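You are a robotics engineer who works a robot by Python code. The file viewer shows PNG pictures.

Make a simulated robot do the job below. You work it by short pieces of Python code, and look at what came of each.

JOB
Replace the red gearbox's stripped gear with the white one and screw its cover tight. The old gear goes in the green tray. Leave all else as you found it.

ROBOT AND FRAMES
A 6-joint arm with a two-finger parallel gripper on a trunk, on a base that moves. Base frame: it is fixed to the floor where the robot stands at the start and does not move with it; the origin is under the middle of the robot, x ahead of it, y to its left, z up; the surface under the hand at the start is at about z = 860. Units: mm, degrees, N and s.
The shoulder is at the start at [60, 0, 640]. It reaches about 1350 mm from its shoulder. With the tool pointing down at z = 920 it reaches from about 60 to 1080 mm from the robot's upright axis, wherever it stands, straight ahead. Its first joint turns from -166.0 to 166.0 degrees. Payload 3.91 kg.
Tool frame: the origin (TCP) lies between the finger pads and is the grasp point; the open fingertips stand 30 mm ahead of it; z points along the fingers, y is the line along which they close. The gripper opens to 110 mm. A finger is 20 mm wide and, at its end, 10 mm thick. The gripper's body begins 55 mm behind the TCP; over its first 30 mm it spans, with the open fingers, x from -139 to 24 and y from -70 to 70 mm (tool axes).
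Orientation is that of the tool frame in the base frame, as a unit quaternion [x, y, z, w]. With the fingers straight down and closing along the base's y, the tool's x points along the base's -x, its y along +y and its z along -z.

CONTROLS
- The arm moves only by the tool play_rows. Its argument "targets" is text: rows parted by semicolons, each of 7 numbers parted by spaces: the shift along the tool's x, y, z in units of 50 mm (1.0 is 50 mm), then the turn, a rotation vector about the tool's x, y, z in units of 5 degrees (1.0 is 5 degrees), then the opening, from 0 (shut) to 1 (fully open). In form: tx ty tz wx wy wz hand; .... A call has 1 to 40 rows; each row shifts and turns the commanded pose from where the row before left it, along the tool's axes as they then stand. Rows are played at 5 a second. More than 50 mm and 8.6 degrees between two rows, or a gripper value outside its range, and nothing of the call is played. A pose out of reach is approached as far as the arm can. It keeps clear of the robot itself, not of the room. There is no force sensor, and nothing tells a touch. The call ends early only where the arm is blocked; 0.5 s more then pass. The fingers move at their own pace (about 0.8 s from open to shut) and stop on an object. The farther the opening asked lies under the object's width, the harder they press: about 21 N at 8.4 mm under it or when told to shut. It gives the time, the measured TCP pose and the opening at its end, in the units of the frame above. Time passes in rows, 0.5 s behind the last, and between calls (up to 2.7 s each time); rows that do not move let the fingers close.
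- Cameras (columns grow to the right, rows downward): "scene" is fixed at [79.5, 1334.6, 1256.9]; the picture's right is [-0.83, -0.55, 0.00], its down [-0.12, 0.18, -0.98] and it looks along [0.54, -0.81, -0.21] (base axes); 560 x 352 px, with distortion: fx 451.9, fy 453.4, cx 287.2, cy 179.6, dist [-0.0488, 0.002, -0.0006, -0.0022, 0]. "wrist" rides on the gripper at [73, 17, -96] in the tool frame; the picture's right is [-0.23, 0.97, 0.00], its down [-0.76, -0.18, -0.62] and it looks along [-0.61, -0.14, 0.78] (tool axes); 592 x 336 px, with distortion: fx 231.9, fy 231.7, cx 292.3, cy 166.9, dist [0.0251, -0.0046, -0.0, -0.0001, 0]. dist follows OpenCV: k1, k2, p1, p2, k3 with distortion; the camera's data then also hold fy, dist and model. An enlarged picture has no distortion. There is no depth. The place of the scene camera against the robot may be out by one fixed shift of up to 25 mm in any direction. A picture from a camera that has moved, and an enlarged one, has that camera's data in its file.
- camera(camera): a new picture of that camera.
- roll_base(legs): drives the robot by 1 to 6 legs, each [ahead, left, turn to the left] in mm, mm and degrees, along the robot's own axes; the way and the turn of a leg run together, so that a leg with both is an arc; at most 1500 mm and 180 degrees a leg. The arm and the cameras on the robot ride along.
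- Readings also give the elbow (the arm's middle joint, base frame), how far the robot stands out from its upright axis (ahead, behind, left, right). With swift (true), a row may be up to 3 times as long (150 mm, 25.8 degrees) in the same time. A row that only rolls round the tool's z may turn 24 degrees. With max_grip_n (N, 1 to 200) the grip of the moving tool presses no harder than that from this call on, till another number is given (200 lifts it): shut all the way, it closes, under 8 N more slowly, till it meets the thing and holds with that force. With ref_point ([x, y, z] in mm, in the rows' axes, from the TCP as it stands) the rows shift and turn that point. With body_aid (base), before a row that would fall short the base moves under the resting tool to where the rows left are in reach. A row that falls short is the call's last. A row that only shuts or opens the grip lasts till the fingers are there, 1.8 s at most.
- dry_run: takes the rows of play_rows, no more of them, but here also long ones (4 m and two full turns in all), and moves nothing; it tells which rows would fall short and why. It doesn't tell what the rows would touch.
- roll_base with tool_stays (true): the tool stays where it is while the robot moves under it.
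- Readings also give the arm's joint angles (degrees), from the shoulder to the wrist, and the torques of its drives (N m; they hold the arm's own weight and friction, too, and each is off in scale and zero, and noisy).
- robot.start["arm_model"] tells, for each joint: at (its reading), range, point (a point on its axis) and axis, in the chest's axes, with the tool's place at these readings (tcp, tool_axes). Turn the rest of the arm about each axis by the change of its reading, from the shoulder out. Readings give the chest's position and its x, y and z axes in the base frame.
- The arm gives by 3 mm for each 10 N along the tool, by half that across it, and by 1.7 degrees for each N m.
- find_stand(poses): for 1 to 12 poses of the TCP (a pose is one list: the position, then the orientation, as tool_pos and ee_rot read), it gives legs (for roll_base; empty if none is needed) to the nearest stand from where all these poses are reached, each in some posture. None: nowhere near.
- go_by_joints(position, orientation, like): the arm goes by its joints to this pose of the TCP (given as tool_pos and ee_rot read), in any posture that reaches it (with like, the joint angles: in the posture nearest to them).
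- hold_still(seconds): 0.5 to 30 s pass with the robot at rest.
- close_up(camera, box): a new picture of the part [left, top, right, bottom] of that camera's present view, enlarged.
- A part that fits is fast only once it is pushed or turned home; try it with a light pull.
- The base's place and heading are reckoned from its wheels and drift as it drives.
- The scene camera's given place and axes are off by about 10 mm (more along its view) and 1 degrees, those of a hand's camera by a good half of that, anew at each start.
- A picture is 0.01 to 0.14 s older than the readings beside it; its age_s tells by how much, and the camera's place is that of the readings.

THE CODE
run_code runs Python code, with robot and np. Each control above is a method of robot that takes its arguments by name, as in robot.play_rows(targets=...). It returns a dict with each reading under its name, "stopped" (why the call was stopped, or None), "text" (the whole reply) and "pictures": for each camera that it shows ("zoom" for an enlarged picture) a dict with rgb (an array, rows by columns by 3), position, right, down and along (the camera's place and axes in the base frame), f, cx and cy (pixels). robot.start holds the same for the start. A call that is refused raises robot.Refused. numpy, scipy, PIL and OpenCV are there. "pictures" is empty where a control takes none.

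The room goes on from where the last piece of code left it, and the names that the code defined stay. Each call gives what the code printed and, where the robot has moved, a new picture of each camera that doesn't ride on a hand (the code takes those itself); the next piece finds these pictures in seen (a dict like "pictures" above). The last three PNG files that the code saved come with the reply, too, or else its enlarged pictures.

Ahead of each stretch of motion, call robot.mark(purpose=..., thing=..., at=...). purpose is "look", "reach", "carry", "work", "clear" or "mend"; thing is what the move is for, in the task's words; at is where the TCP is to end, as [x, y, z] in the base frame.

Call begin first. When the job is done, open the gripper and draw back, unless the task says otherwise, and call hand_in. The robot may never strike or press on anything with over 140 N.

Request:
begin()

```text
The code runs in /workdir/runs/start0.
time_s: 0.0
tool_pos: [575.9, -251.8, 1094.5]
ee_rot: [0.0, 1.0, 0.0, -0.001]
gripper_width: 110.0
joint angles: [26.0, -2.1, 0.0, 89.8, 0.0, 92.2, -26.0]
joint torques: [1.1, -23.95, 0.39, -22.92, 0.44, 0.03, 0.21]
elbow: [82.0, -11.9, 1235.9]
robot x, y, heading: [-0.3, 2.1, 0.1]
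stands out: [716.0, 305.0, 305.0, 321.0]
chest position: [61.7, -1.1, 638.5]
chest axes: [[1.0, 0.0, -0.0027], [0.0, 1.0, 0.0008], [0.0027, -0.0008, 1.0]]
at 0 s; pictures: scene
```

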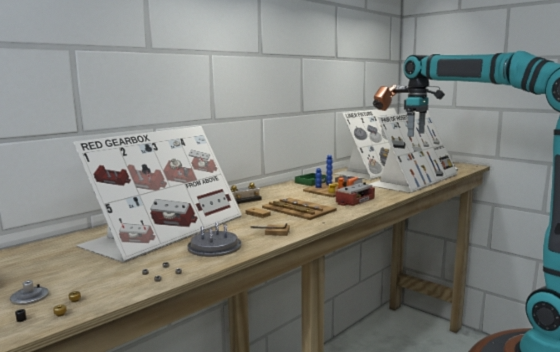

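```python
print(robot.start.keys())
print(robot.start['text'])
print(robot.start['arm_model'])
from PIL import Image
def save(p,name,scale=1):
    im=Image.fromarray(p['rgb'])
    if scale!=1: im=im.resize((int(im.width*scale),int(im.height*scale)),Image.LANCZOS)
    im.save(name)
r=robot.camera(camera='wrist'); w0=r['pictures']['wrist']; save(w0,'w0.png',2)
print({k:v for k,v in w0.items() if k!='rgb'})
r=robot.close_up(camera='scene',box=[70,115,250,265]); z=r['pictures']['zoom']; save(z,'z1.png'); print(z['rgb'].shape)
r=robot.close_up(camera='scene',box=[270,140,410,230]); z=r['pictures']['zoom']; save(z,'z2.png')
print({k:v for k,v in z.items() if k!='rgb'})
```

```text
dict_keys(['stopped', 'text', 'time_s', 'tool_pos', 'ee_rot', 'gripper_width', 'joint angles', 'joint torques', 'elbow', 'robot x, y, heading', 'stands out', 'chest position', 'chest axes', 'pictures', 'arm_model'])
time_s: 0.0
tool_pos: [575.9, -251.8, 1094.5]
ee_rot: [0.0, 1.0, 0.0, -0.001]
gripper_width: 110.0
joint angles: [26.0, -2.1, 0.0, 89.8, 0.0, 92.2, -26.0]
joint torques: [1.1, -23.95, 0.39, -22.92, 0.44, 0.03, 0.21]
elbow: [82.0, -11.9, 1235.9]
robot x, y, heading: [-0.3, 2.1, 0.1]
stands out: [716.0, 305.0, 305.0, 321.0]
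chest position: [61.7, -1.1, 638.5]
chest axes: [[1.0, 0.0, -0.0027], [0.0, 1.0, 0.0008], [0.0027, -0.0008, 1.0]]
{'at': [26.03, -2.1, 0.0, 89.85, 0.03, 92.17, -26.04], 'range': [[-164.0, 164.0], [-84.0, 118.0], [0.0, 0.0], [2.0, 147.0], [-164.0, 164.0], [-115.0, 115.0], [-172.0, 172.0]], 'point': [[-1.3, 0.4, -149.3], [-1.7, 0.5, 0.7], [-8.0, 3.5, 178.4], [18.7, -9.7, 594.8], [174.1, -85.7, 648.4], [508.2, -248.8, 664.1], [508.5, -248.9, 594.1]], 'axis': [[0.0027, -0.0008, -1.0], [0.4389, 0.8985, 0.0004], [0.0, 0.0, 0.0], [0.4389, 0.8985, 0.0004], [0.8977, -0.4385, 0.0421], [0.4389, 0.8986, 0.001], [0.0042, -0.001, -1.0]], 'slides': [False, False, False, False, False, False, False], 'tcp': [509.0, -249.0, 459.1], 'tool_axes': [[-1.0, -0.0001, -0.0042], [-0.0001, 1.0, -0.001], [0.0042, -0.001, -1.0]]}
{'position': array([ 502.6, -234.3, 1189.8]), 'right': array([2.280e-01, 9.737e-01, 2.000e-04]), 'down': array([ 0.7619, -0.1786,  0.6226]), 'along': array([ 0.6063, -0.1417, -0.7825]), 'f': 231.9, 'cx': 292.3, 'cy': 166.9, 'fy': 231.7, 'dist': array([ 0.0251, -0.0046, -0.    , -0.0001,  0.    ]), 'model': 'radial', 'age_s': 0.029}
(350, 560, 3)
{'position': array([  79.5, 1334.6, 1256.9]), 'right': array([-0.8327, -0.5538,  0.    ]), 'down': array([-0.1187,  0.1785, -0.9767]), 'along': array([ 0.5409, -0.8133, -0.2144]), 'f': 1752.2, 'cx': 73.6, 'cy': 153.8, 'age_s': 0.08}
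at 0 s; pictures: w0.png, z1.png, z2.png
```

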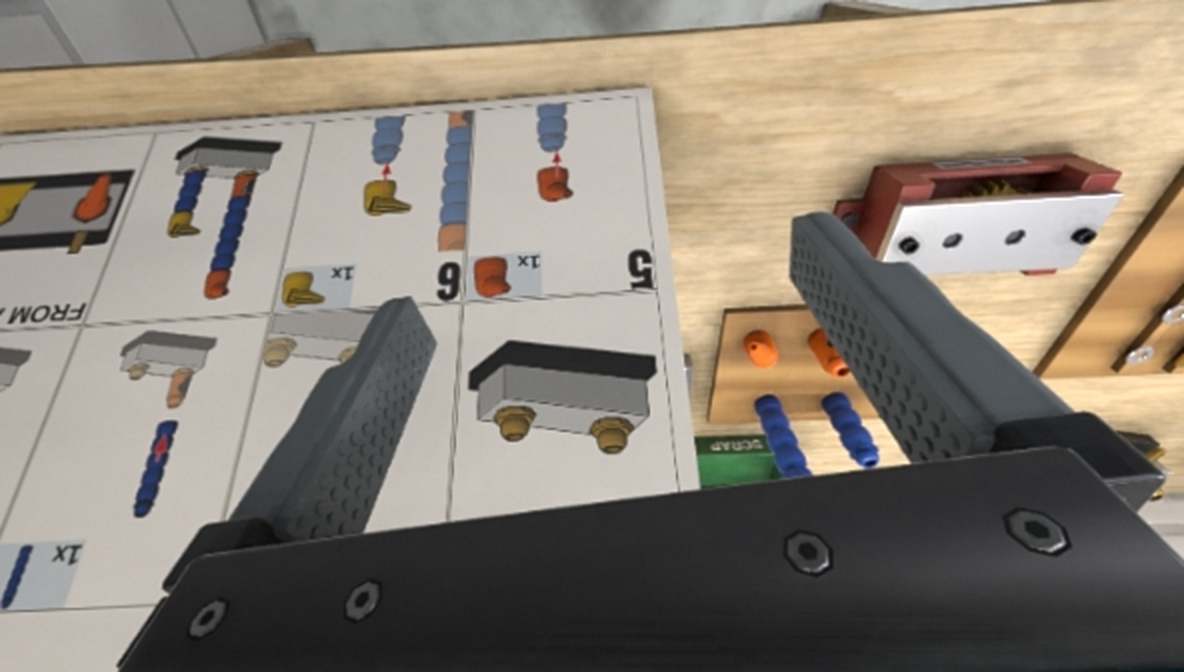

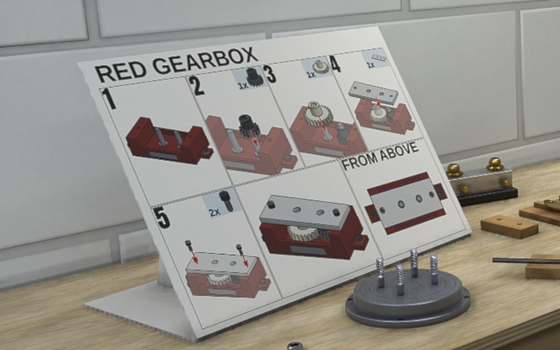

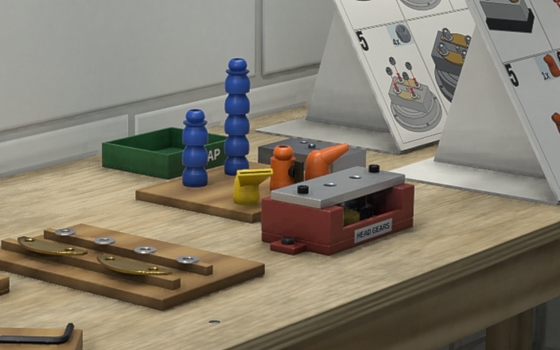

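```python
def zoom(cam,box,name,scale=2):
    r=robot.close_up(camera=cam,box=box); z=r['pictures']['zoom']; save(z,name,scale); return z
zoom('scene',[75,125,165,190],'z1.png')
zoom('scene',[140,120,230,185],'z2.png')
zoom('scene',[220,175,310,240],'z3.png')
```

```text
at 0 s; pictures: z1.png, z2.png, z3.png
```

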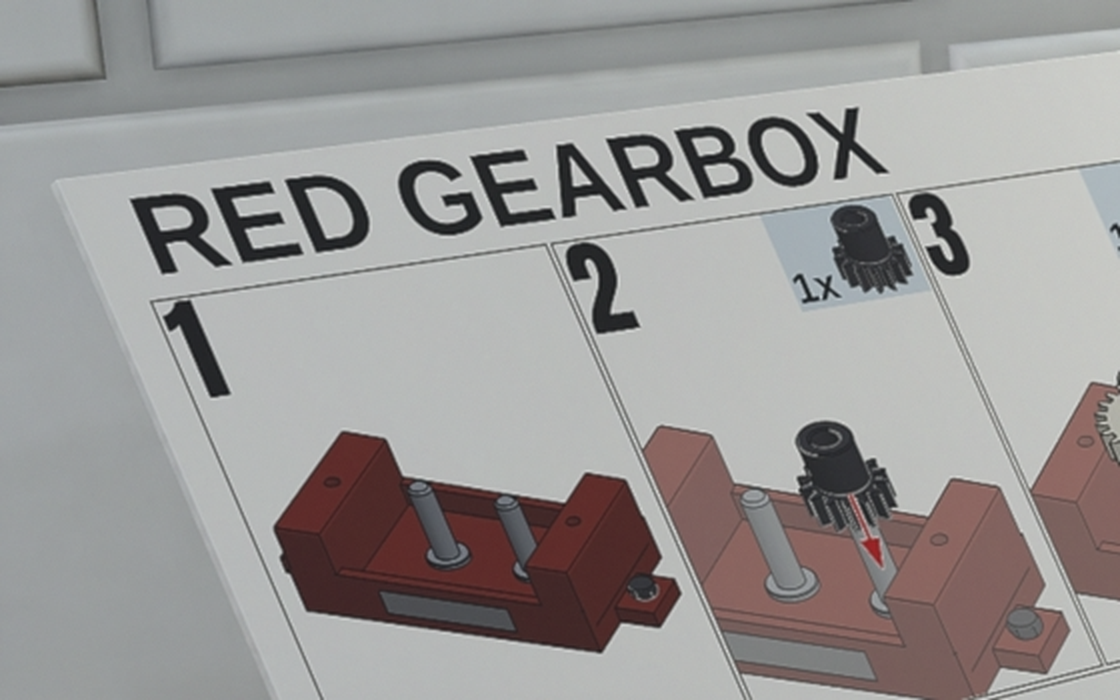

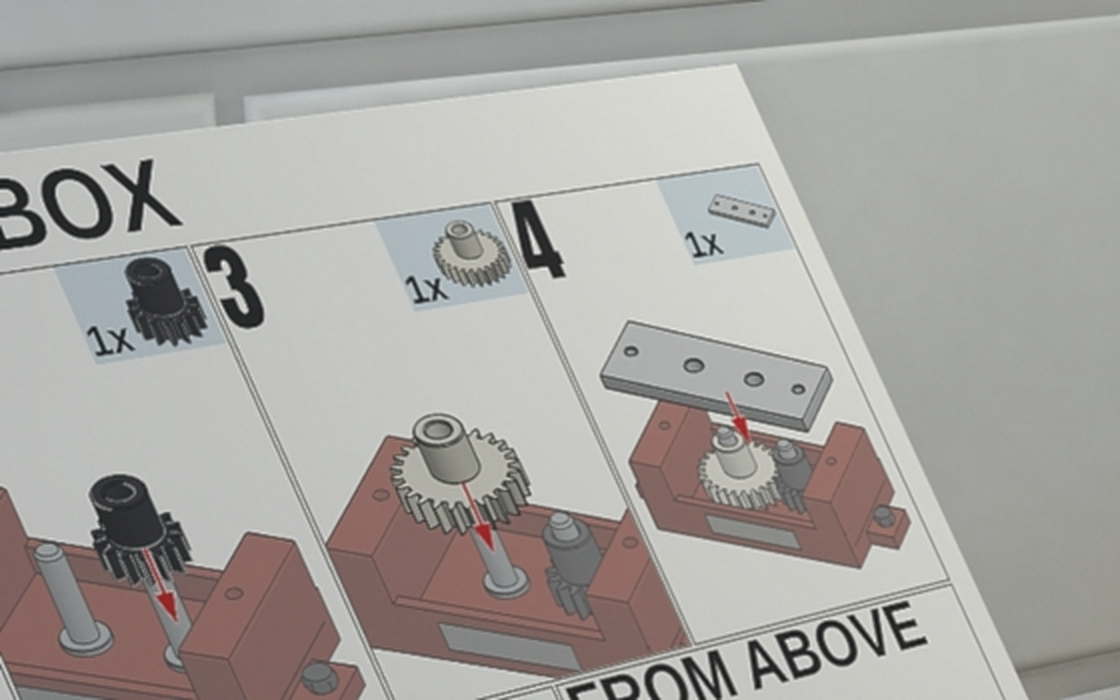

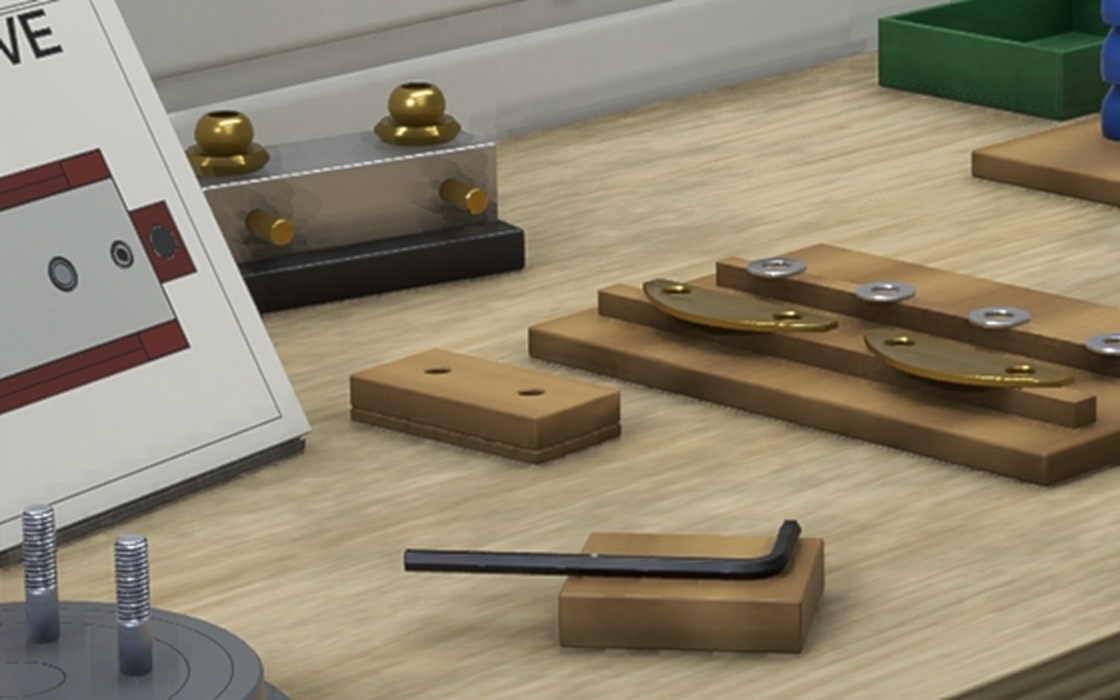

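```python
zoom('scene',[105,180,245,260],'z1.png')
zoom('scene',[0,230,200,352],'z2.png')
zoom('scene',[310,160,390,212],'z3.png')
```

```text
at 0 s; pictures: z1.png, z2.png, z3.png
```

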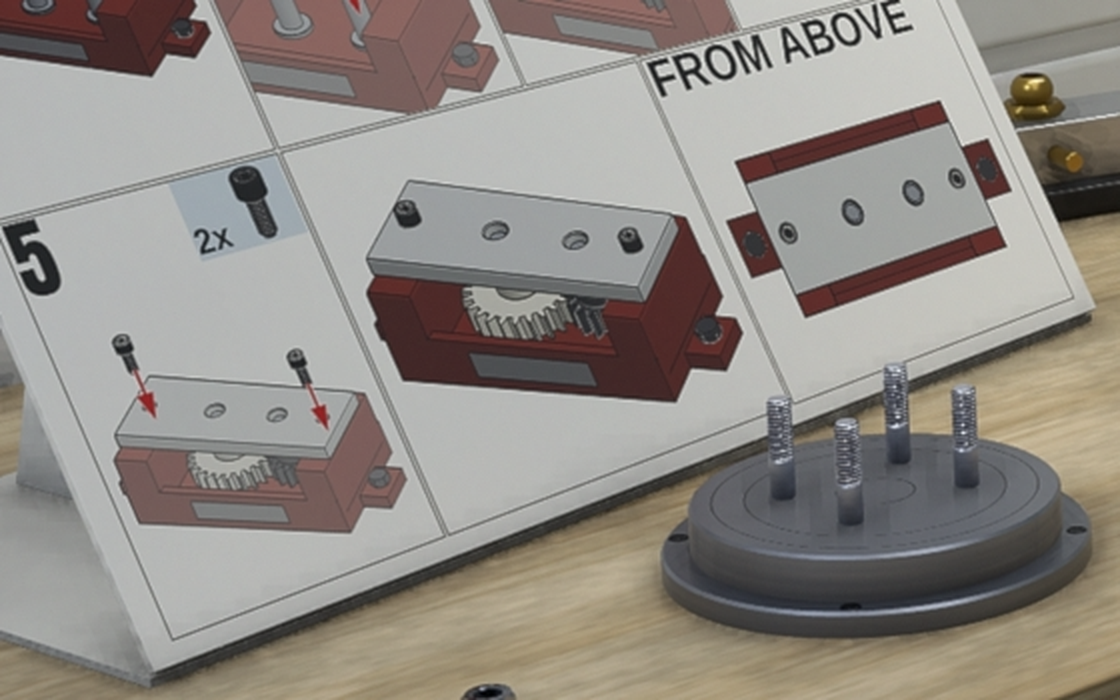

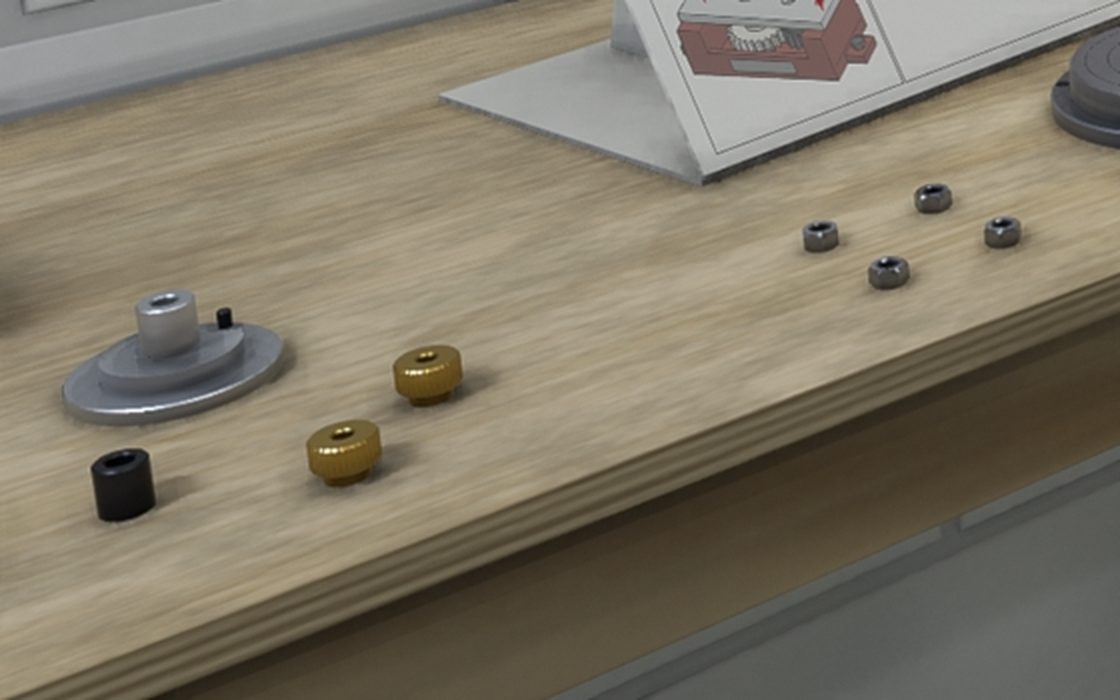

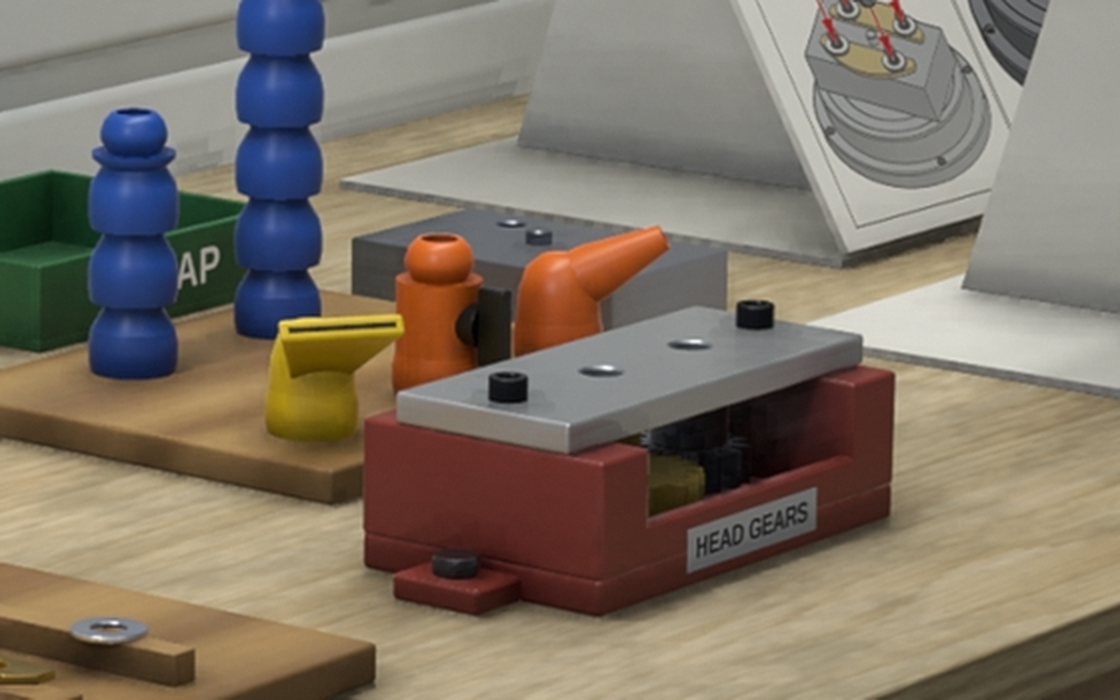

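```python
import cv2
from scipy.spatial.transform import Rotation as Rot
np.set_printoptions(precision=2,suppress=True,linewidth=160)
def ray(p,u,v):
    if 'dist' in p and p.get('dist') is not None:
        K=np.array([[p['f'],0,p['cx']],[0,p.get('fy',p['f']),p['cy']],[0,0,1.]])
        x,y=cv2.undistortPoints(np.array([[[u,v]]],float),K,np.array(p['dist'],float))[0,0]
    else:
        x=(u-p['cx'])/p['f']; y=(v-p['cy'])/p.get('fy',p['f'])
    d=x*np.array(p['right'])+y*np.array(p['down'])+np.array(p['along'])
    return np.array(p['position'],float),d/np.linalg.norm(d)
def onz(p,u,v,z):
    o,d=ray(p,u,v); return o+d*(z-o[2])/d[2]
def proj(p,X):
    X=np.array(X,float)-np.array(p['position'])
    c=np.array([X@p['right'],X@p['down'],X@p['along']])
    x,y=c[0]/c[2],c[1]/c[2]
    if 'dist' in p and p.get('dist') is not None:
        k1,k2,p1,p2,k3=p['dist']; r2=x*x+y*y; s=1+k1*r2+k2*r2*r2+k3*r2**3
        x,y=x*s+2*p1*x*y+p2*(r2+2*x*x), y*s+p1*(r2+2*y*y)+2*p2*x*y
    return np.array([p['f']*x+p['cx'],p.get('fy',p['f'])*y+p['cy']])
def tri(rays):
    A=np.zeros((3,3));b=np.zeros(3)
    for o,d in rays:
        M=np.eye(3)-np.outer(d,d);A+=M;b+=M@o
    X=np.linalg.solve(A,b)
    return X,[round(float(np.linalg.norm(np.cross(X-o,d))),2) for o,d in rays]
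s0=robot.start['pictures']['scene']
for n,(u,v,z) in dict(gb=(355,187,905),tray=(312,181,870),key=(275,228,880),holder=(258,211,875),disc=(214,245,880),edge1=(0,348,860),edge2=(489,168,860),board_l=(122,261,860),board_r=(241,215,860),wall=(0,252,860),b2=(410,192,860),b2r=(457,175,860),manif=(246,197,870)).items():
    print(n,onz(s0,u,v,z))
for n,(u,v,z) in dict(s1=(454.5,122.5,915),s2=(541.5,118,915),edge=(400,9,860),boardc=(326,44,860)).items():
    print(n,onz(w0,u,v,z))
zoom('wrist',[400,50,592,170],'z1.png')
zoom('scene',[335,100,475,200],'z2.png')
zoom('scene',[0,190,160,300],'z3.png')
```

```text
gb [711.5 -30.4 905. ]
tray [ 960.02 -165.81  870.  ]
key [730.69 413.09 880.  ]
holder [873.57 298.62 875.  ]
disc [777.82 595.03 880.  ]
edge1 [ 781.18 1074.07  860.  ]
edge2 [ 430.3  -906.35  860.  ]
board_l [917.47 748.54 860.  ]
board_r [921.58 320.54 860.  ]
wall [1205.63  881.91  860.  ]
b2 [ 589.59 -244.05  860.  ]
b2r [ 518.59 -655.22  860.  ]
manif [1019.9   173.46  870.  ]
s1 [691.73 -61.71 915.  ]
s2 [710.39  42.84 915.  ]
edge [ 557.23 -117.81  860.  ]
boardc [ 573.26 -206.71  860.  ]
at 0 s; pictures: z1.png, z2.png, z3.png
```

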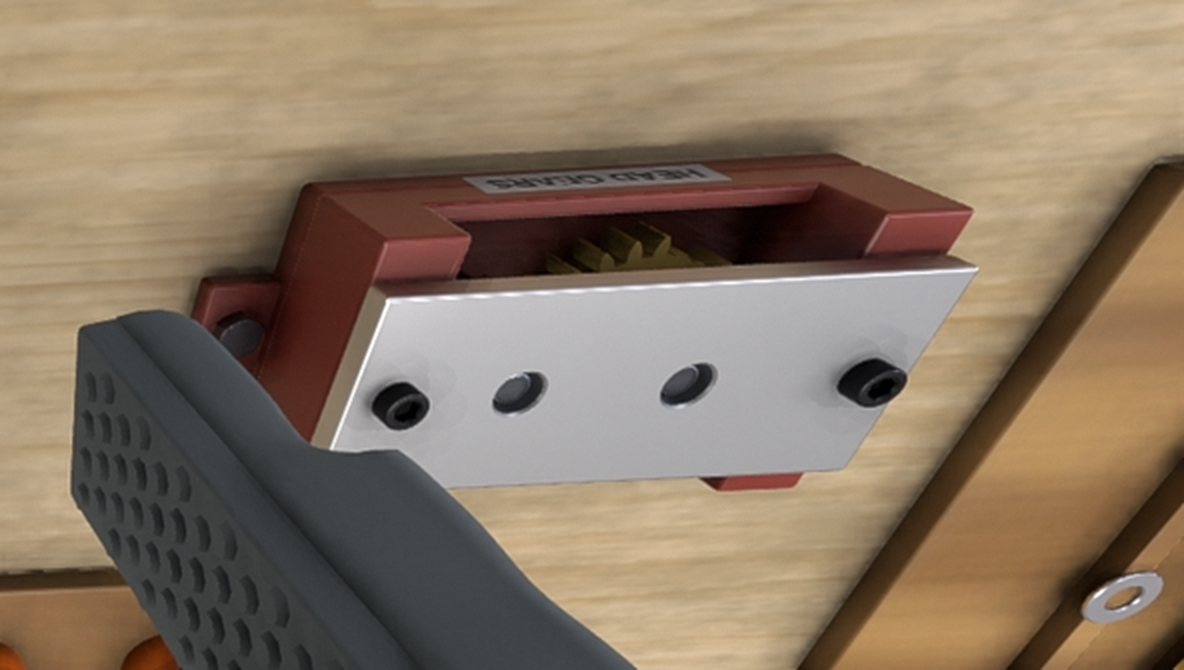

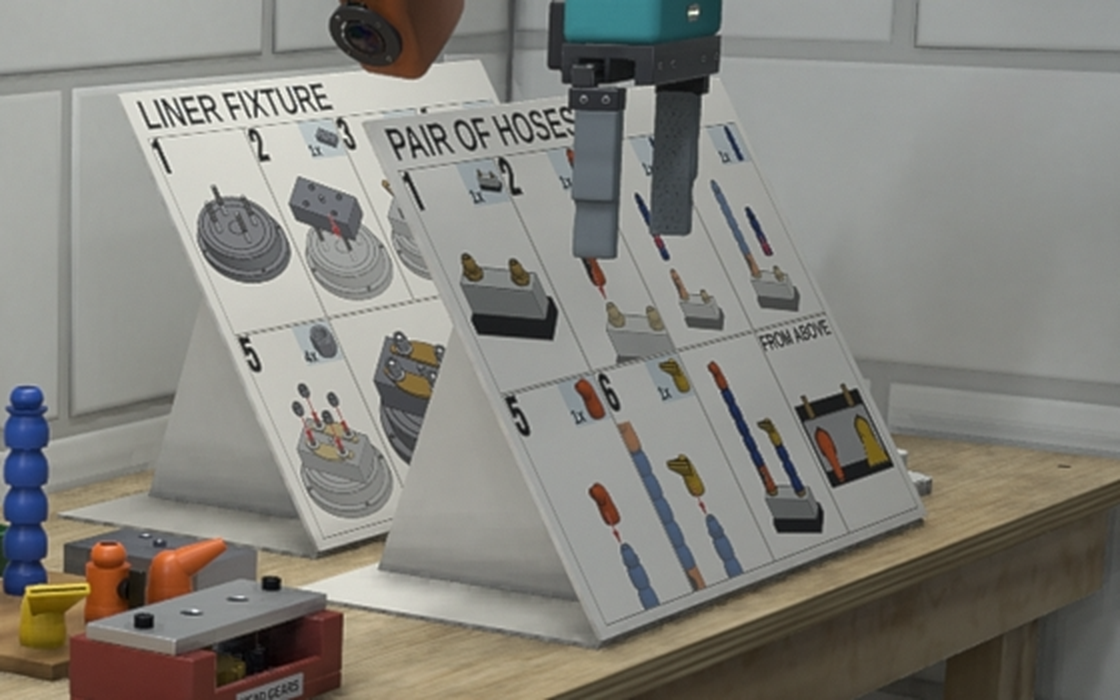

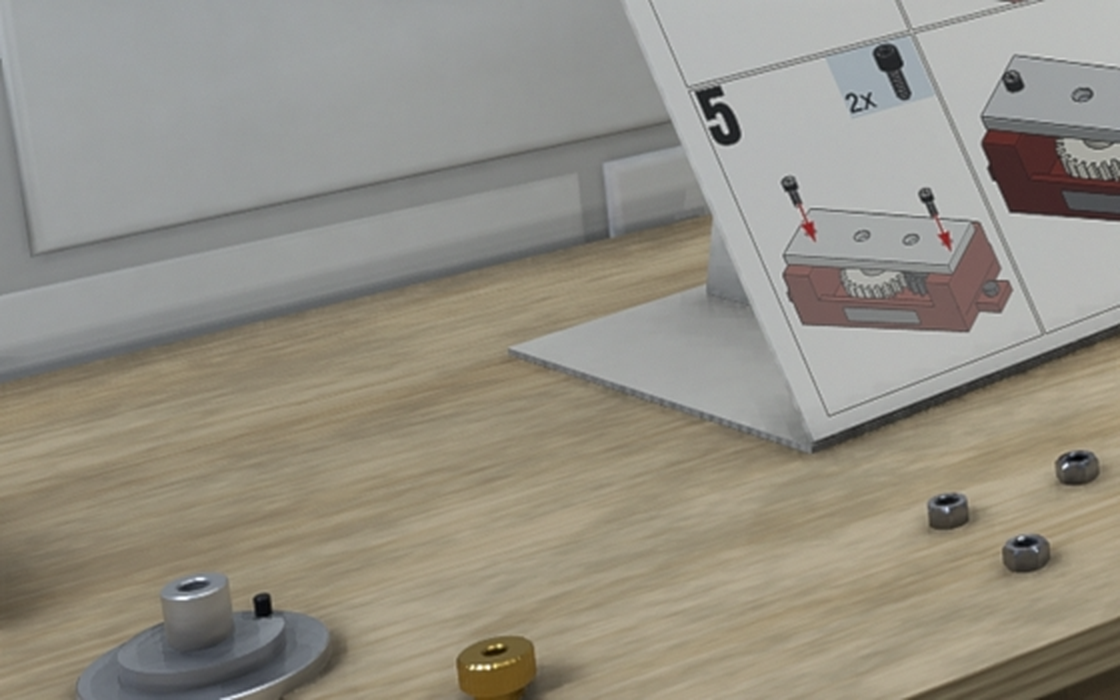

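```python
z=zoom('scene',[435,152,480,181],'z1.png'); 
print(z['f'],z['cx'],z['cy'])
zk=zoom('scene',[245,208,300,243],'z2.png')
zg=zoom('scene',[330,175,385,210],'z3.png')
print(onz(s0,454.5,167.5,865))
```

```text
5412.3 -1780.5 332.9
[ 564.55 -799.92  865.  ]
at 0 s; pictures: z1.png, z2.png, z3.png
```

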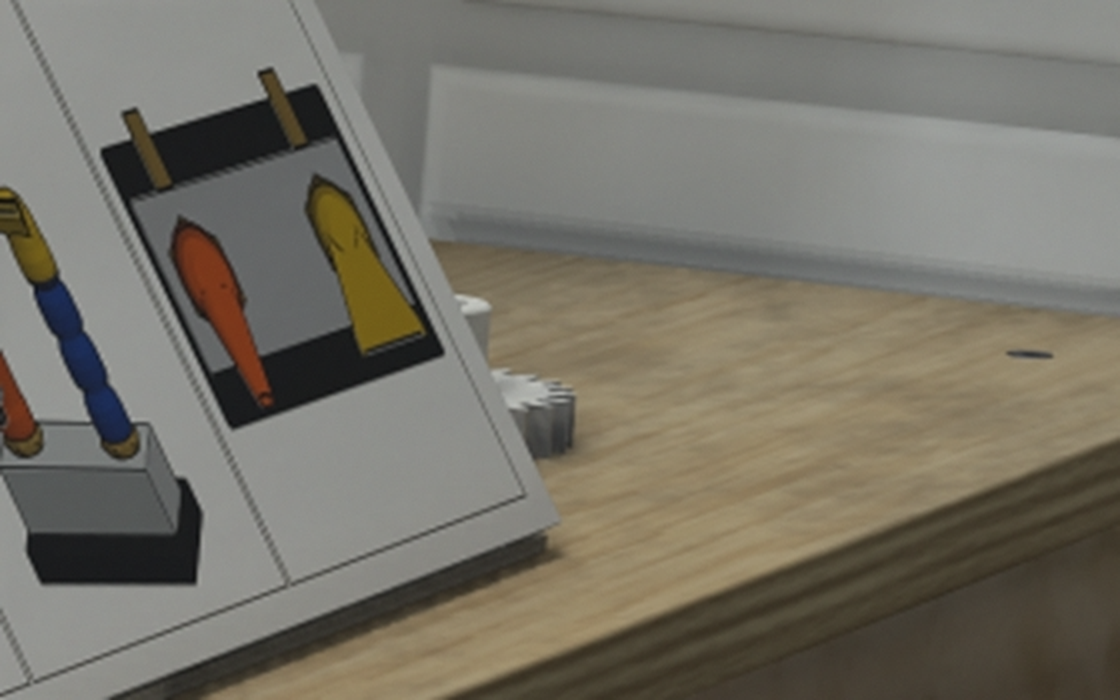

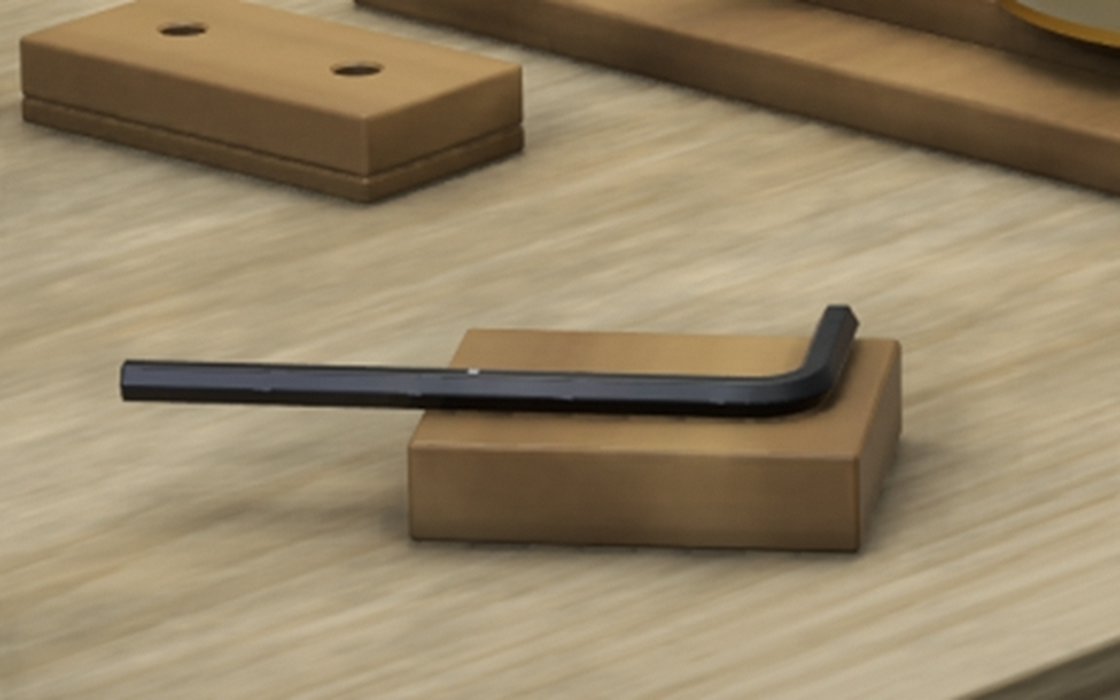

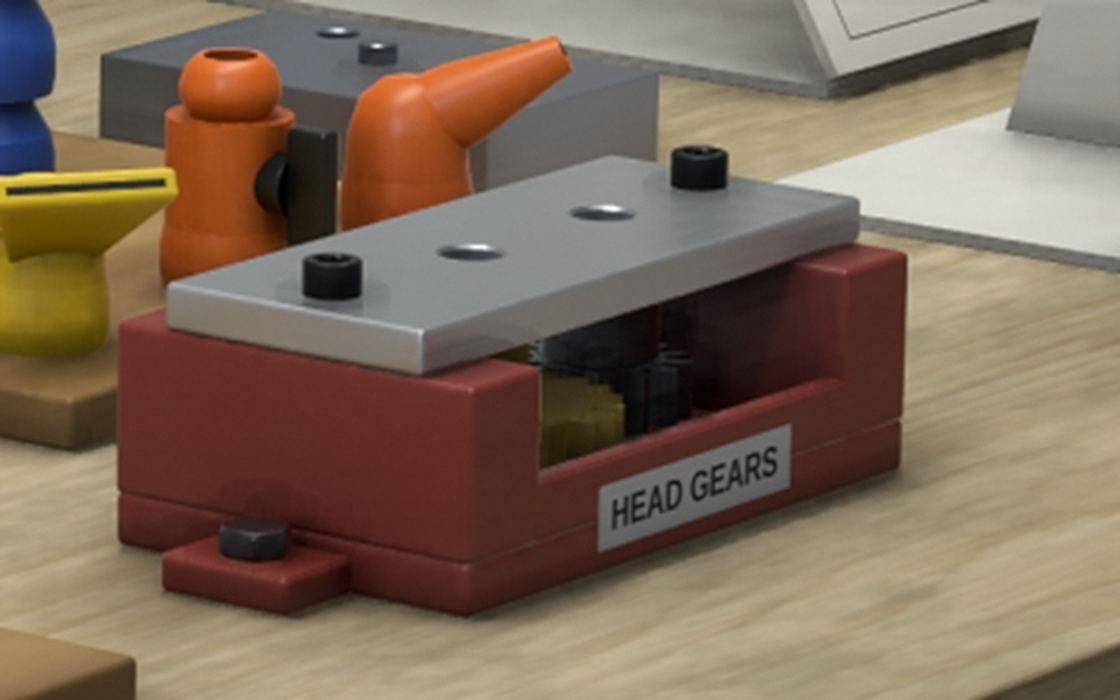

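```python
def Z2(z,u,v,s=2): return ray(z,(u+0.5)/s-0.5,(v+0.5)/s-0.5)
def Z2z(z,u,v,h,s=2): return onz(z,(u+0.5)/s-0.5,(v+0.5)/s-0.5,h)
# key block
b1=Z2z(zk,412,540,860); b2=Z2z(zk,858,550,860); b3=Z2z(zk,901,432,860)
print('block',b1,b2,b3,np.linalg.norm(b1-b2),np.linalg.norm(b3-b2))
def height(z,u,v,P,s=2):
    o,d=Z2(z,u,v,s); t=((P[:2]-o[:2])@d[:2])/(d[:2]@d[:2]); return o[2]+t*d[2]
h=height(zk,858,459,b2); print('h',h,height(zk,411,447,b1))
k1=Z2z(zk,124,380,h+2.5); k2=Z2z(zk,812,396,h+2.5); k3=Z2z(zk,838,322,h+2.5)
print(k1,k2,k3,np.linalg.norm(k1-k2),np.linalg.norm(k3-k2))
h1=Z2z(zk,22,122,860);h2=Z2z(zk,368,201,860);h3=Z2z(zk,523,149,860); hh=height(zk,368,119,h2)
print('holder',h1,h2,h3,hh,Z2z(zk,182,30,hh),Z2z(zk,358,69,hh))
g1=Z2z(zg,119,543,860);g2=Z2z(zg,470,614,860);g3=Z2z(zg,900,465,860)
print('gb',g1,g2,g3,np.linalg.norm(g1-g2),np.linalg.norm(g3-g2),height(zg,472,391,g2))
R0=Rot.from_quat(robot.start['ee_rot']).as_matrix(); p0=np.array(robot.start['tool_pos'])
for x in(-10,10):
  for y in(-55,55): print(x,y,proj(w0,p0+R0@np.array([x,y,30])))
zf1=zoom('wrist',[375,95,455,155],'z1.png'); zf2=zoom('wrist',[160,135,240,195],'z2.png')
```

```text
block [753.63 425.98 860.  ] [702.61 396.77 860.  ] [724.3  353.54 860.  ] 58.792891105634844 48.3671793458799
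h 872.5253642160413 872.8381794605132
[798.07 430.11 875.03] [717.88 384.83 875.03] [732.58 356.59 875.03] 92.09852452412504 31.830896604471587
holder [916.05 305.32 860.  ] [848.07 308.66 860.  ] [844.38 274.57 860.  ] 872.6094102821783 [899.7  286.46 872.61] [864.77 288.47 872.61]
gb [751.84  31.42 860.  ] [684.01  38.88 860.  ] [663.54 -88.7  860.  ] 68.23467715328327 129.21528902016018 897.2673081021501
-10 -55 [216.69 164.48]
-10 55 [382.48 132.3 ]
10 -55 [203.07 140.14]
10 55 [382.86 102.  ]
at 0 s; pictures: z1.png, z2.png
```

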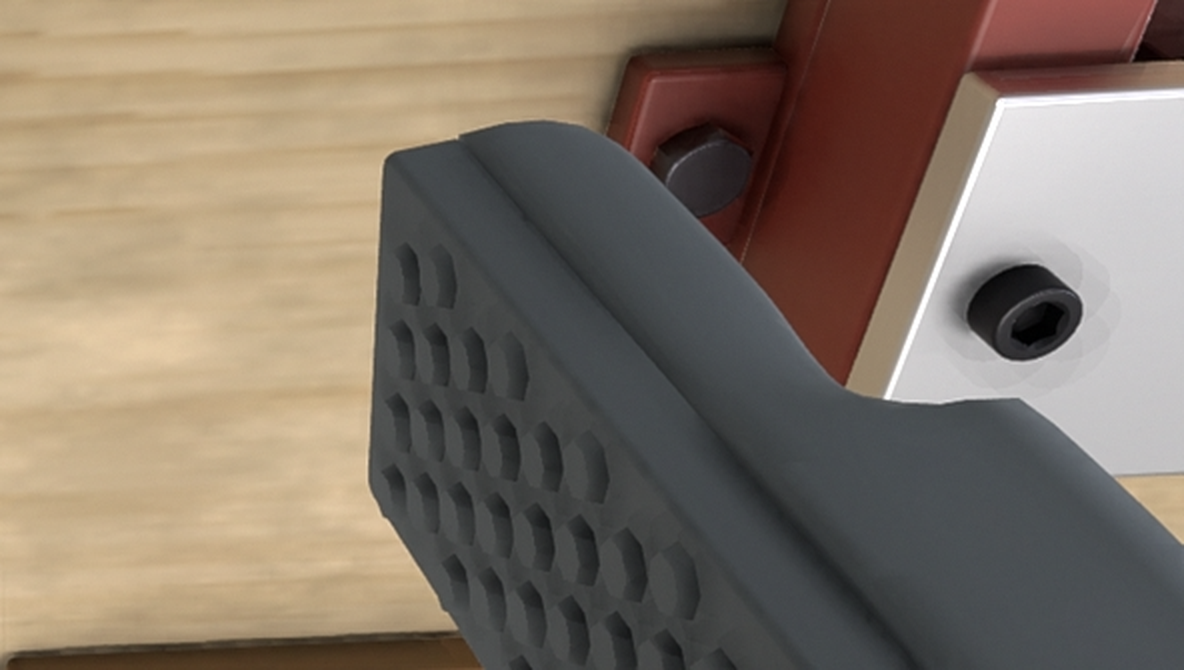

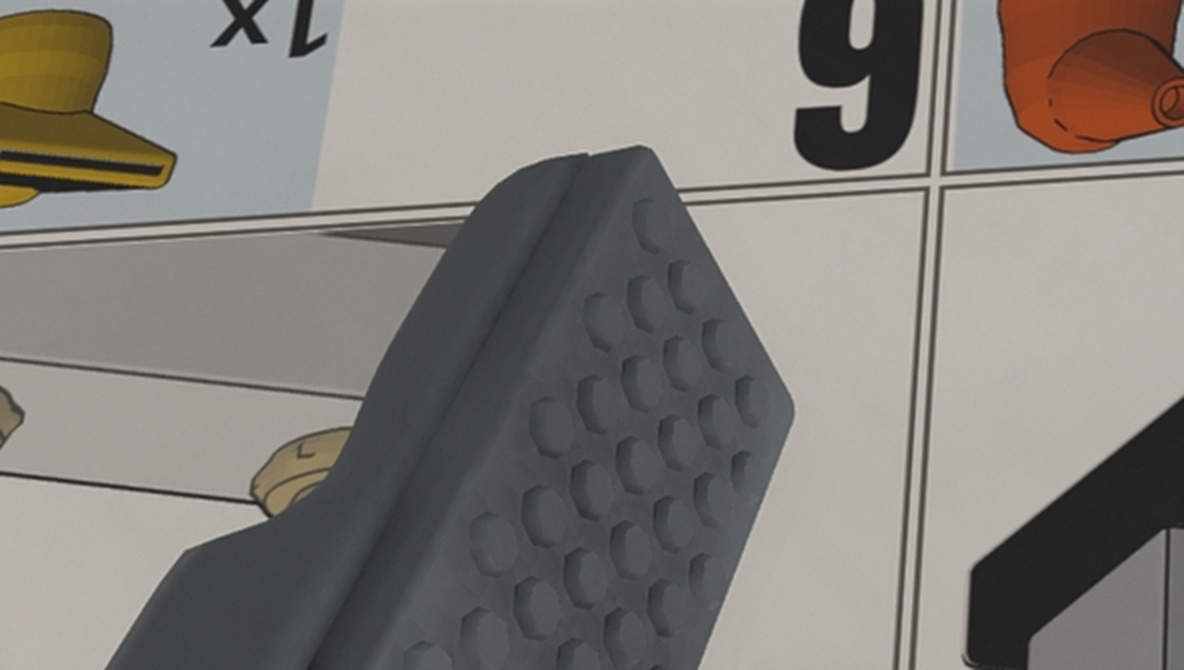

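```python
import time, pickle
t=time.time()
r=robot.close_up(camera='wrist',box=[0,0,197,112]); print(time.time()-t); print(r.keys()); print(r['text']); print({k:v for k,v in r['pictures']['zoom'].items() if k!='rgb'})
r=robot.close_up(camera='wrist',box=[197,112,394,224]); print({k:v for k,v in r['pictures']['zoom'].items() if k!='rgb'})
r=robot.camera(camera='wrist'); print(r['text'])
print(robot.dry_run(targets='0 0 -1 0 0 0 1')['text'])
```

```text
0.8702359199523926
dict_keys(['stopped', 'text', '3.01 times; it has an f, cx and cy of its own', 'pictures'])
3.01 times; it has an f, cx and cy of its own
{'position': array([ 502.6, -234.3, 1189.8]), 'right': array([0.23, 0.97, 0.  ]), 'down': array([ 0.76, -0.18,  0.62]), 'along': array([ 0.61, -0.14, -0.78]), 'f': 698.2, 'cx': 865.1, 'cy': 495.5, 'age_s': 0.029}
{'position': array([ 502.6, -234.3, 1189.8]), 'right': array([0.23, 0.97, 0.  ]), 'down': array([ 0.76, -0.18,  0.62]), 'along': array([ 0.61, -0.14, -0.78]), 'f': 693.6, 'cx': 286.4, 'cy': 163.9, 'age_s': 0.029}
taken
every row is in reach
at 0 s; pictures: scene, 019_zoom.png, 020_zoom.png
```

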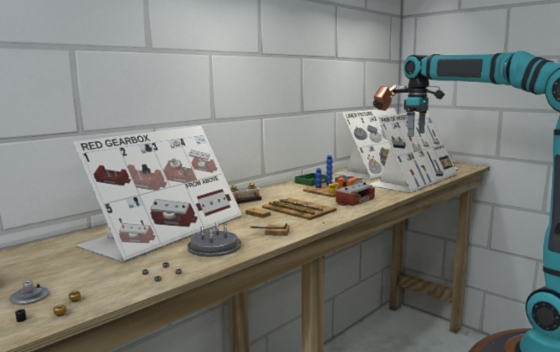

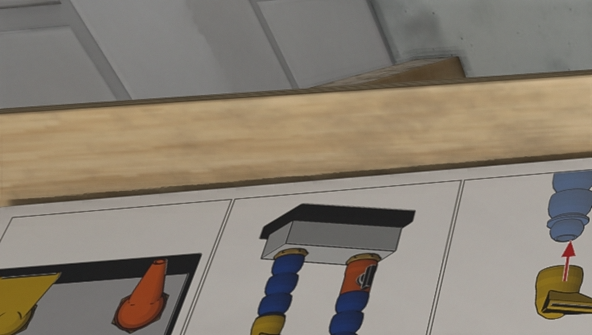

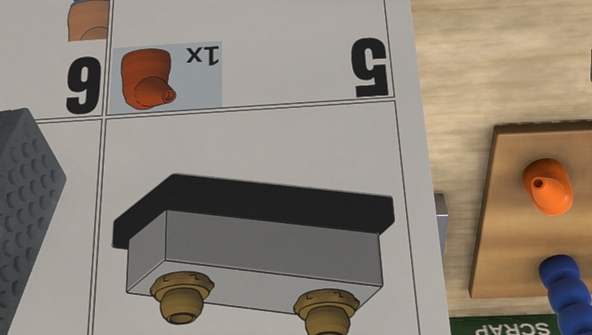

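```python
from scipy.interpolate import CubicSpline, PchipInterpolator
from scipy.spatial.transform import Slerp, RotationSpline
MF,MW,MH,MCX,MCY=800.,2040,1160,1008.,576.
def mosaic(boxes=None):
    acc=np.zeros((MH,MW,3),np.float32); wt=np.zeros((MH,MW),np.float32)
    if boxes is None:
        boxes=[[x,y,x+166,y+94] for y in (0,81,161) for x in (0,142,284,426)]
    for b in boxes:
        z=robot.close_up(camera='wrist',box=b)['pictures']['zoom']
        s=MF/z['f']; M=np.array([[s,0,MCX-s*z['cx']],[0,s,MCY-s*z['cy']]])
        h,w=z['rgb'].shape[:2]
        ww=np.minimum.outer(np.minimum(np.arange(h),np.arange(h)[::-1]),np.minimum(np.arange(w),np.arange(w)[::-1])).astype(np.float32)
        a=cv2.warpAffine(z['rgb'].astype(np.float32),M,(MW,MH),flags=cv2.INTER_CUBIC,borderMode=cv2.BORDER_REPLICATE); m=cv2.warpAffine(ww,M,(MW,MH))
        acc+=a*m[...,None]; wt+=m
    img=np.clip(acc/np.maximum(wt,1e-6)[...,None],0,255).astype(np.uint8)
    return dict(rgb=img,position=z['position'],right=z['right'],down=z['down'],along=z['along'],f=MF,cx=MCX,cy=MCY)
ST=dict(last=robot.start, p=np.array(robot.start['tool_pos'],float), R=Rot.from_quat([0,1,0,0]).as_matrix(), g=110.)
def meas(r=None):
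    r=r or ST['last']; return np.array(r['tool_pos'],float),Rot.from_quat(r['ee_rot']).as_matrix()
V={}
def view(name,show=True,boxes=None):
    m=mosaic(boxes); m['tp'],m['tR']=meas(); m['cp'],m['cR']=ST['p'].copy(),ST['R'].copy(); m['g']=ST['last']['gripper_width']; m['q']=ST['last']['joint angles']; V[name]=m
    if show: Image.fromarray(m['rgb'][:900]).save('m_%s.png'%name)
    return m
def Rz(a): return Rot.from_euler('z',a,degrees=True).as_matrix()
RD=Rot.from_quat([0,1,0,0]).as_matrix()
def down(yaw): return Rz(yaw)@RD
def rows_of(poses):
    p,R=ST['p'].copy(),ST['R'].copy(); out=[]
    for (q,Q,g) in poses:
        t=np.round(R.T@(q-p)/50,5); w=np.round(np.degrees(Rot.from_matrix(R.T@Q).as_rotvec())/5,5)
        out.append(' '.join('%.5f'%x for x in [*t,*w,np.clip(g/110,0,1)]))
        p=p+R@t*50; R=R@Rot.from_rotvec(np.radians(w*5)).as_matrix()
    return out,p,R
LOG=[]
def report(r):
    p,R=meas(r); dp=p-ST['p']; dw=np.degrees(Rot.from_matrix(R@ST['R'].T).as_rotvec())
    print('t',r['time_s'],'pos',p,'dev',dp,'drot',dw,'grip',r['gripper_width'],'stop',r['stopped']); print('   q',r['joint angles'],'tau',r['joint torques'])
def play(poses,quiet=False,**kw):
    for i in range(0,len(poses),40):
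        rows,p,R=rows_of(poses[i:i+40])
        r=robot.play_rows(targets='; '.join(rows),**kw)
        ST['last']=r; ST['p'],ST['R'],ST['g']=p,R,poses[i:i+40][-1][2]
        LOG.append((p,R,r['tool_pos'],r['ee_rot'],r['joint angles'],r['joint torques'],r['gripper_width']))
        if not quiet or r['stopped']: report(r)
        if r['stopped']:
            print(r['text']); raise RuntimeError('stopped')
    return r
def path(wps,v=40,w=7,start=None,ramp=3,rad=25):
    """waypoints (p,R,g); corners rounded; eased ends"""
    P=[start or (ST['p'],ST['R'],ST['g'])]+[(np.array(a,float),b,c) for a,b,c in wps]
    D=[];T=[0.]
    for (a,A,ga),(b,B,gb) in zip(P[:-1],P[1:]):
        rv=Rot.from_matrix(A.T@B).as_rotvec(); d=max(np.linalg.norm(b-a)/v,np.degrees(np.linalg.norm(rv))/w,1e-3); D.append(rv); T.append(T[-1]+d)
    T=np.array(T)
    def lin(t):
        i=int(np.clip(np.searchsorted(T,t,'right')-1,0,len(D)-1)); f=(t-T[i])/(T[i+1]-T[i])
        return P[i][0]+(P[i+1][0]-P[i][0])*f, P[i][1]@Rot.from_rotvec(D[i]*f).as_matrix(), P[i][2]+(P[i+1][2]-P[i][2])*f
    def at(t):
        for i in range(1,len(T)-1):
            h=min(rad/v,0.45*(T[i]-T[i-1]),0.45*(T[i+1]-T[i]))
            if h>0 and abs(t-T[i])<h:
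                f=(t-T[i]+h)/(2*h); a=lin(T[i]-h+f*h); b=lin(T[i]+f*h)
                return a[0]+(b[0]-a[0])*f, a[1]@Rot.from_rotvec(Rot.from_matrix(a[1].T@b[1]).as_rotvec()*f).as_matrix(), a[2]+(b[2]-a[2])*f
        return lin(t)
    n=1
    while True:
        k=np.arange(1,n+1); sp=np.minimum(1,np.minimum(k,n+1-k)/ramp)
        if sp.sum()>=T[-1]-1e-9: break
        n+=1
    return [at(t) for t in np.cumsum(sp)/sp.sum()*T[-1]]
def dry(poses):
    rows,_,_=rows_of(poses[:40]); print(len(poses),robot.dry_run(targets='; '.join(rows))['text'])
m=view('start',show=False)
robot.mark(purpose='reach',thing='hex key (passing over the red gearbox)',at=[715,-10,1020])
ps=path([([625,-110,1088],down(0),100),([715,-10,1020],down(0),80)])
dry(ps); play(ps)
m=view('gb1')
```

```text
10 every row is in reach
t 3.5 pos [ 712.5   -8.2 1022. ] dev [-2.5  1.8  2. ] drot [-0.11  0.11  0.  ] grip 79.9 stop None
   q [0.7, 5.2, 0.0, 89.2, -0.1, 85.4, -0.6] tau [1.88, -32.81, 0.39, -22.92, 0.35, 0.19, 0.27]
at 4 s; pictures: scene
```

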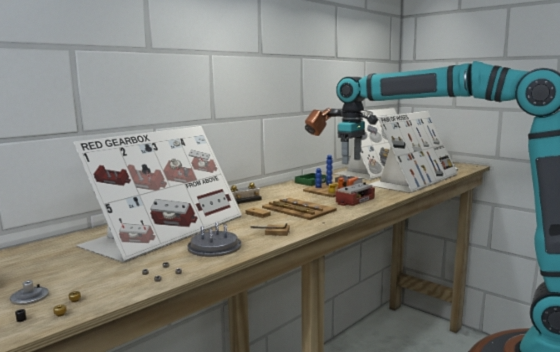

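View /workdir/runs/start0/m_gb1.png

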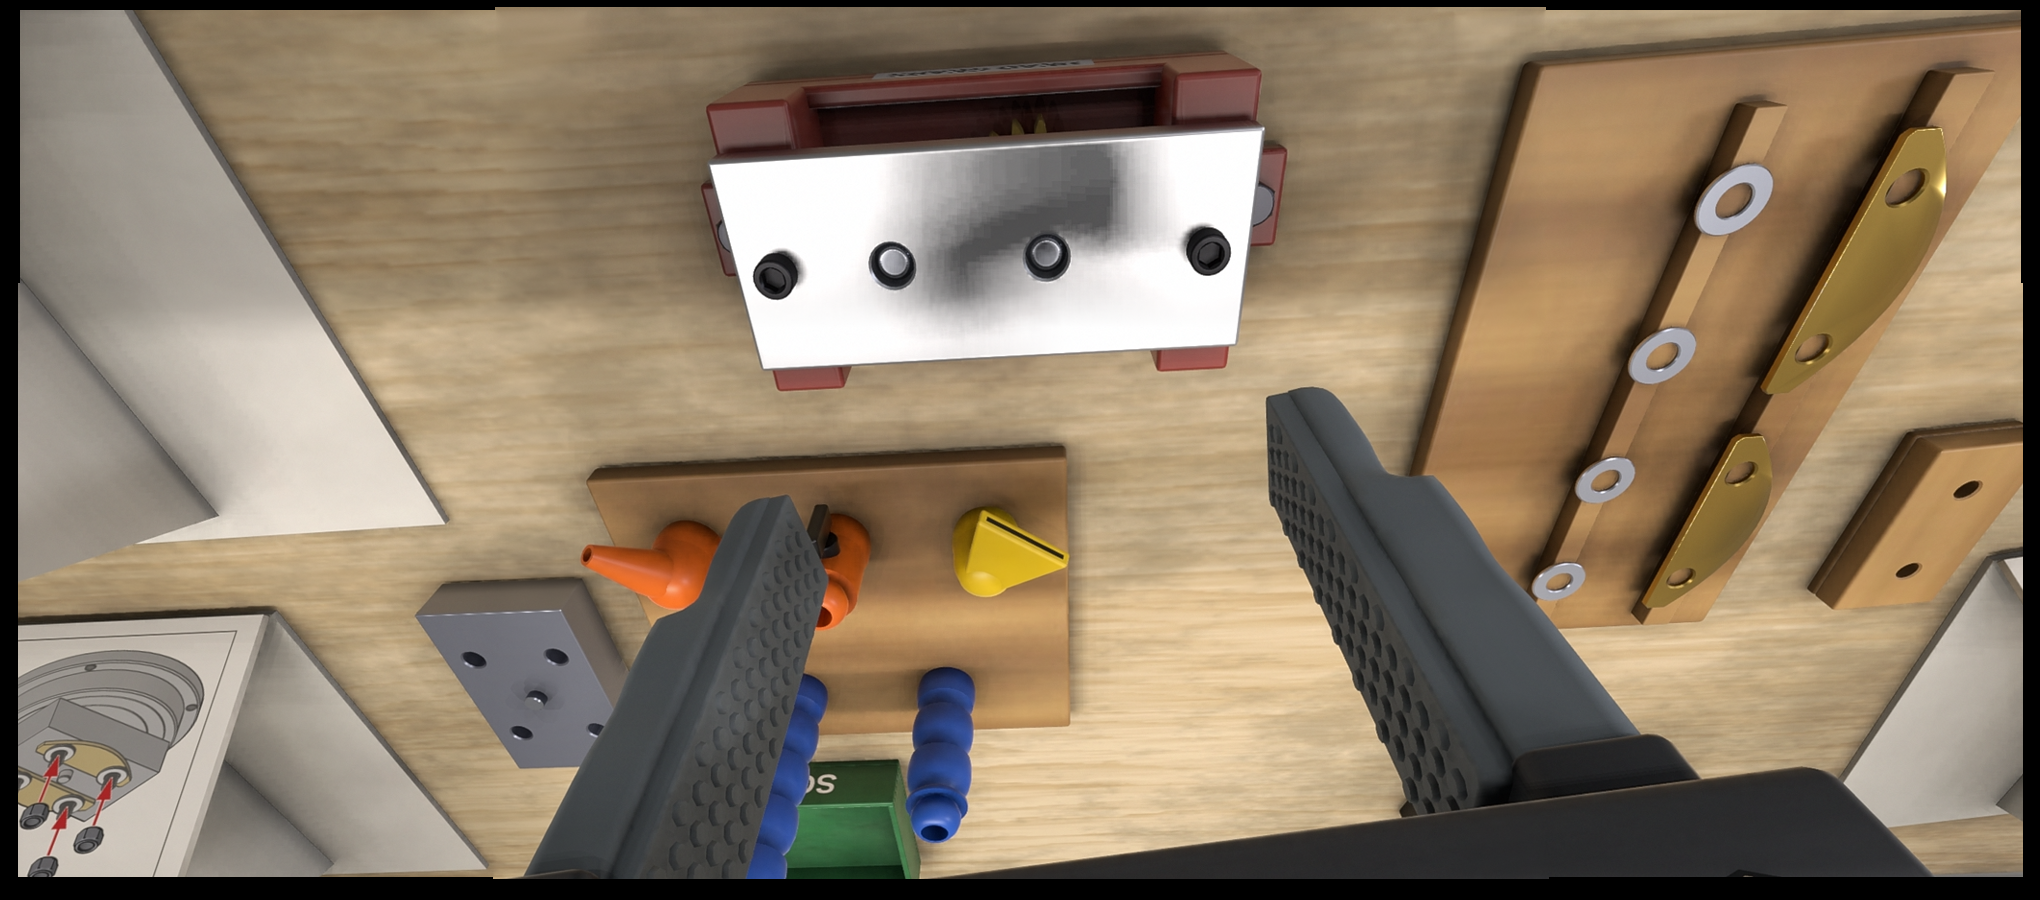

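```python
print(ST['last']['text'])
import os; print(os.getcwd(),os.listdir('.')[-10:])
im=Image.fromarray(V['gb1']['rgb'][:900]); im.save('a.jpg',quality=92)
im.resize((1360,600),Image.LANCZOS).save('a.png')
```

```text
time_s: 3.5
tool_pos: [712.5, -8.2, 1022.0]
ee_rot: [0.0, 1.0, -0.001, -0.001]
gripper_width: 79.9
joint angles: [0.7, 5.2, 0.0, 89.2, -0.1, 85.4, -0.6]
joint torques: [1.88, -32.81, 0.39, -22.92, 0.35, 0.19, 0.27]
elbow: [161.0, -0.9, 1227.6]
joints allow a turn about the tool's z of: [170.0, -170.0]
robot x, y, heading: [-0.3, 2.1, 0.1]
stands out: [854.0, 305.0, 305.0, 305.0]
chest position: [62.2, -0.6, 638.5]
chest axes: [[1.0, 0.0, -0.0034], [0.0, 1.0, 0.0], [0.0034, 0.0, 1.0]]
/workdir/runs/start0 ['.new', '.mark', '.shown', 'z3.png', 'z1.png', 'printed.txt', 'm_gb1.png', 'w0.png', 'pics', 'z2.png']
at 4 s; pictures: a.png
```

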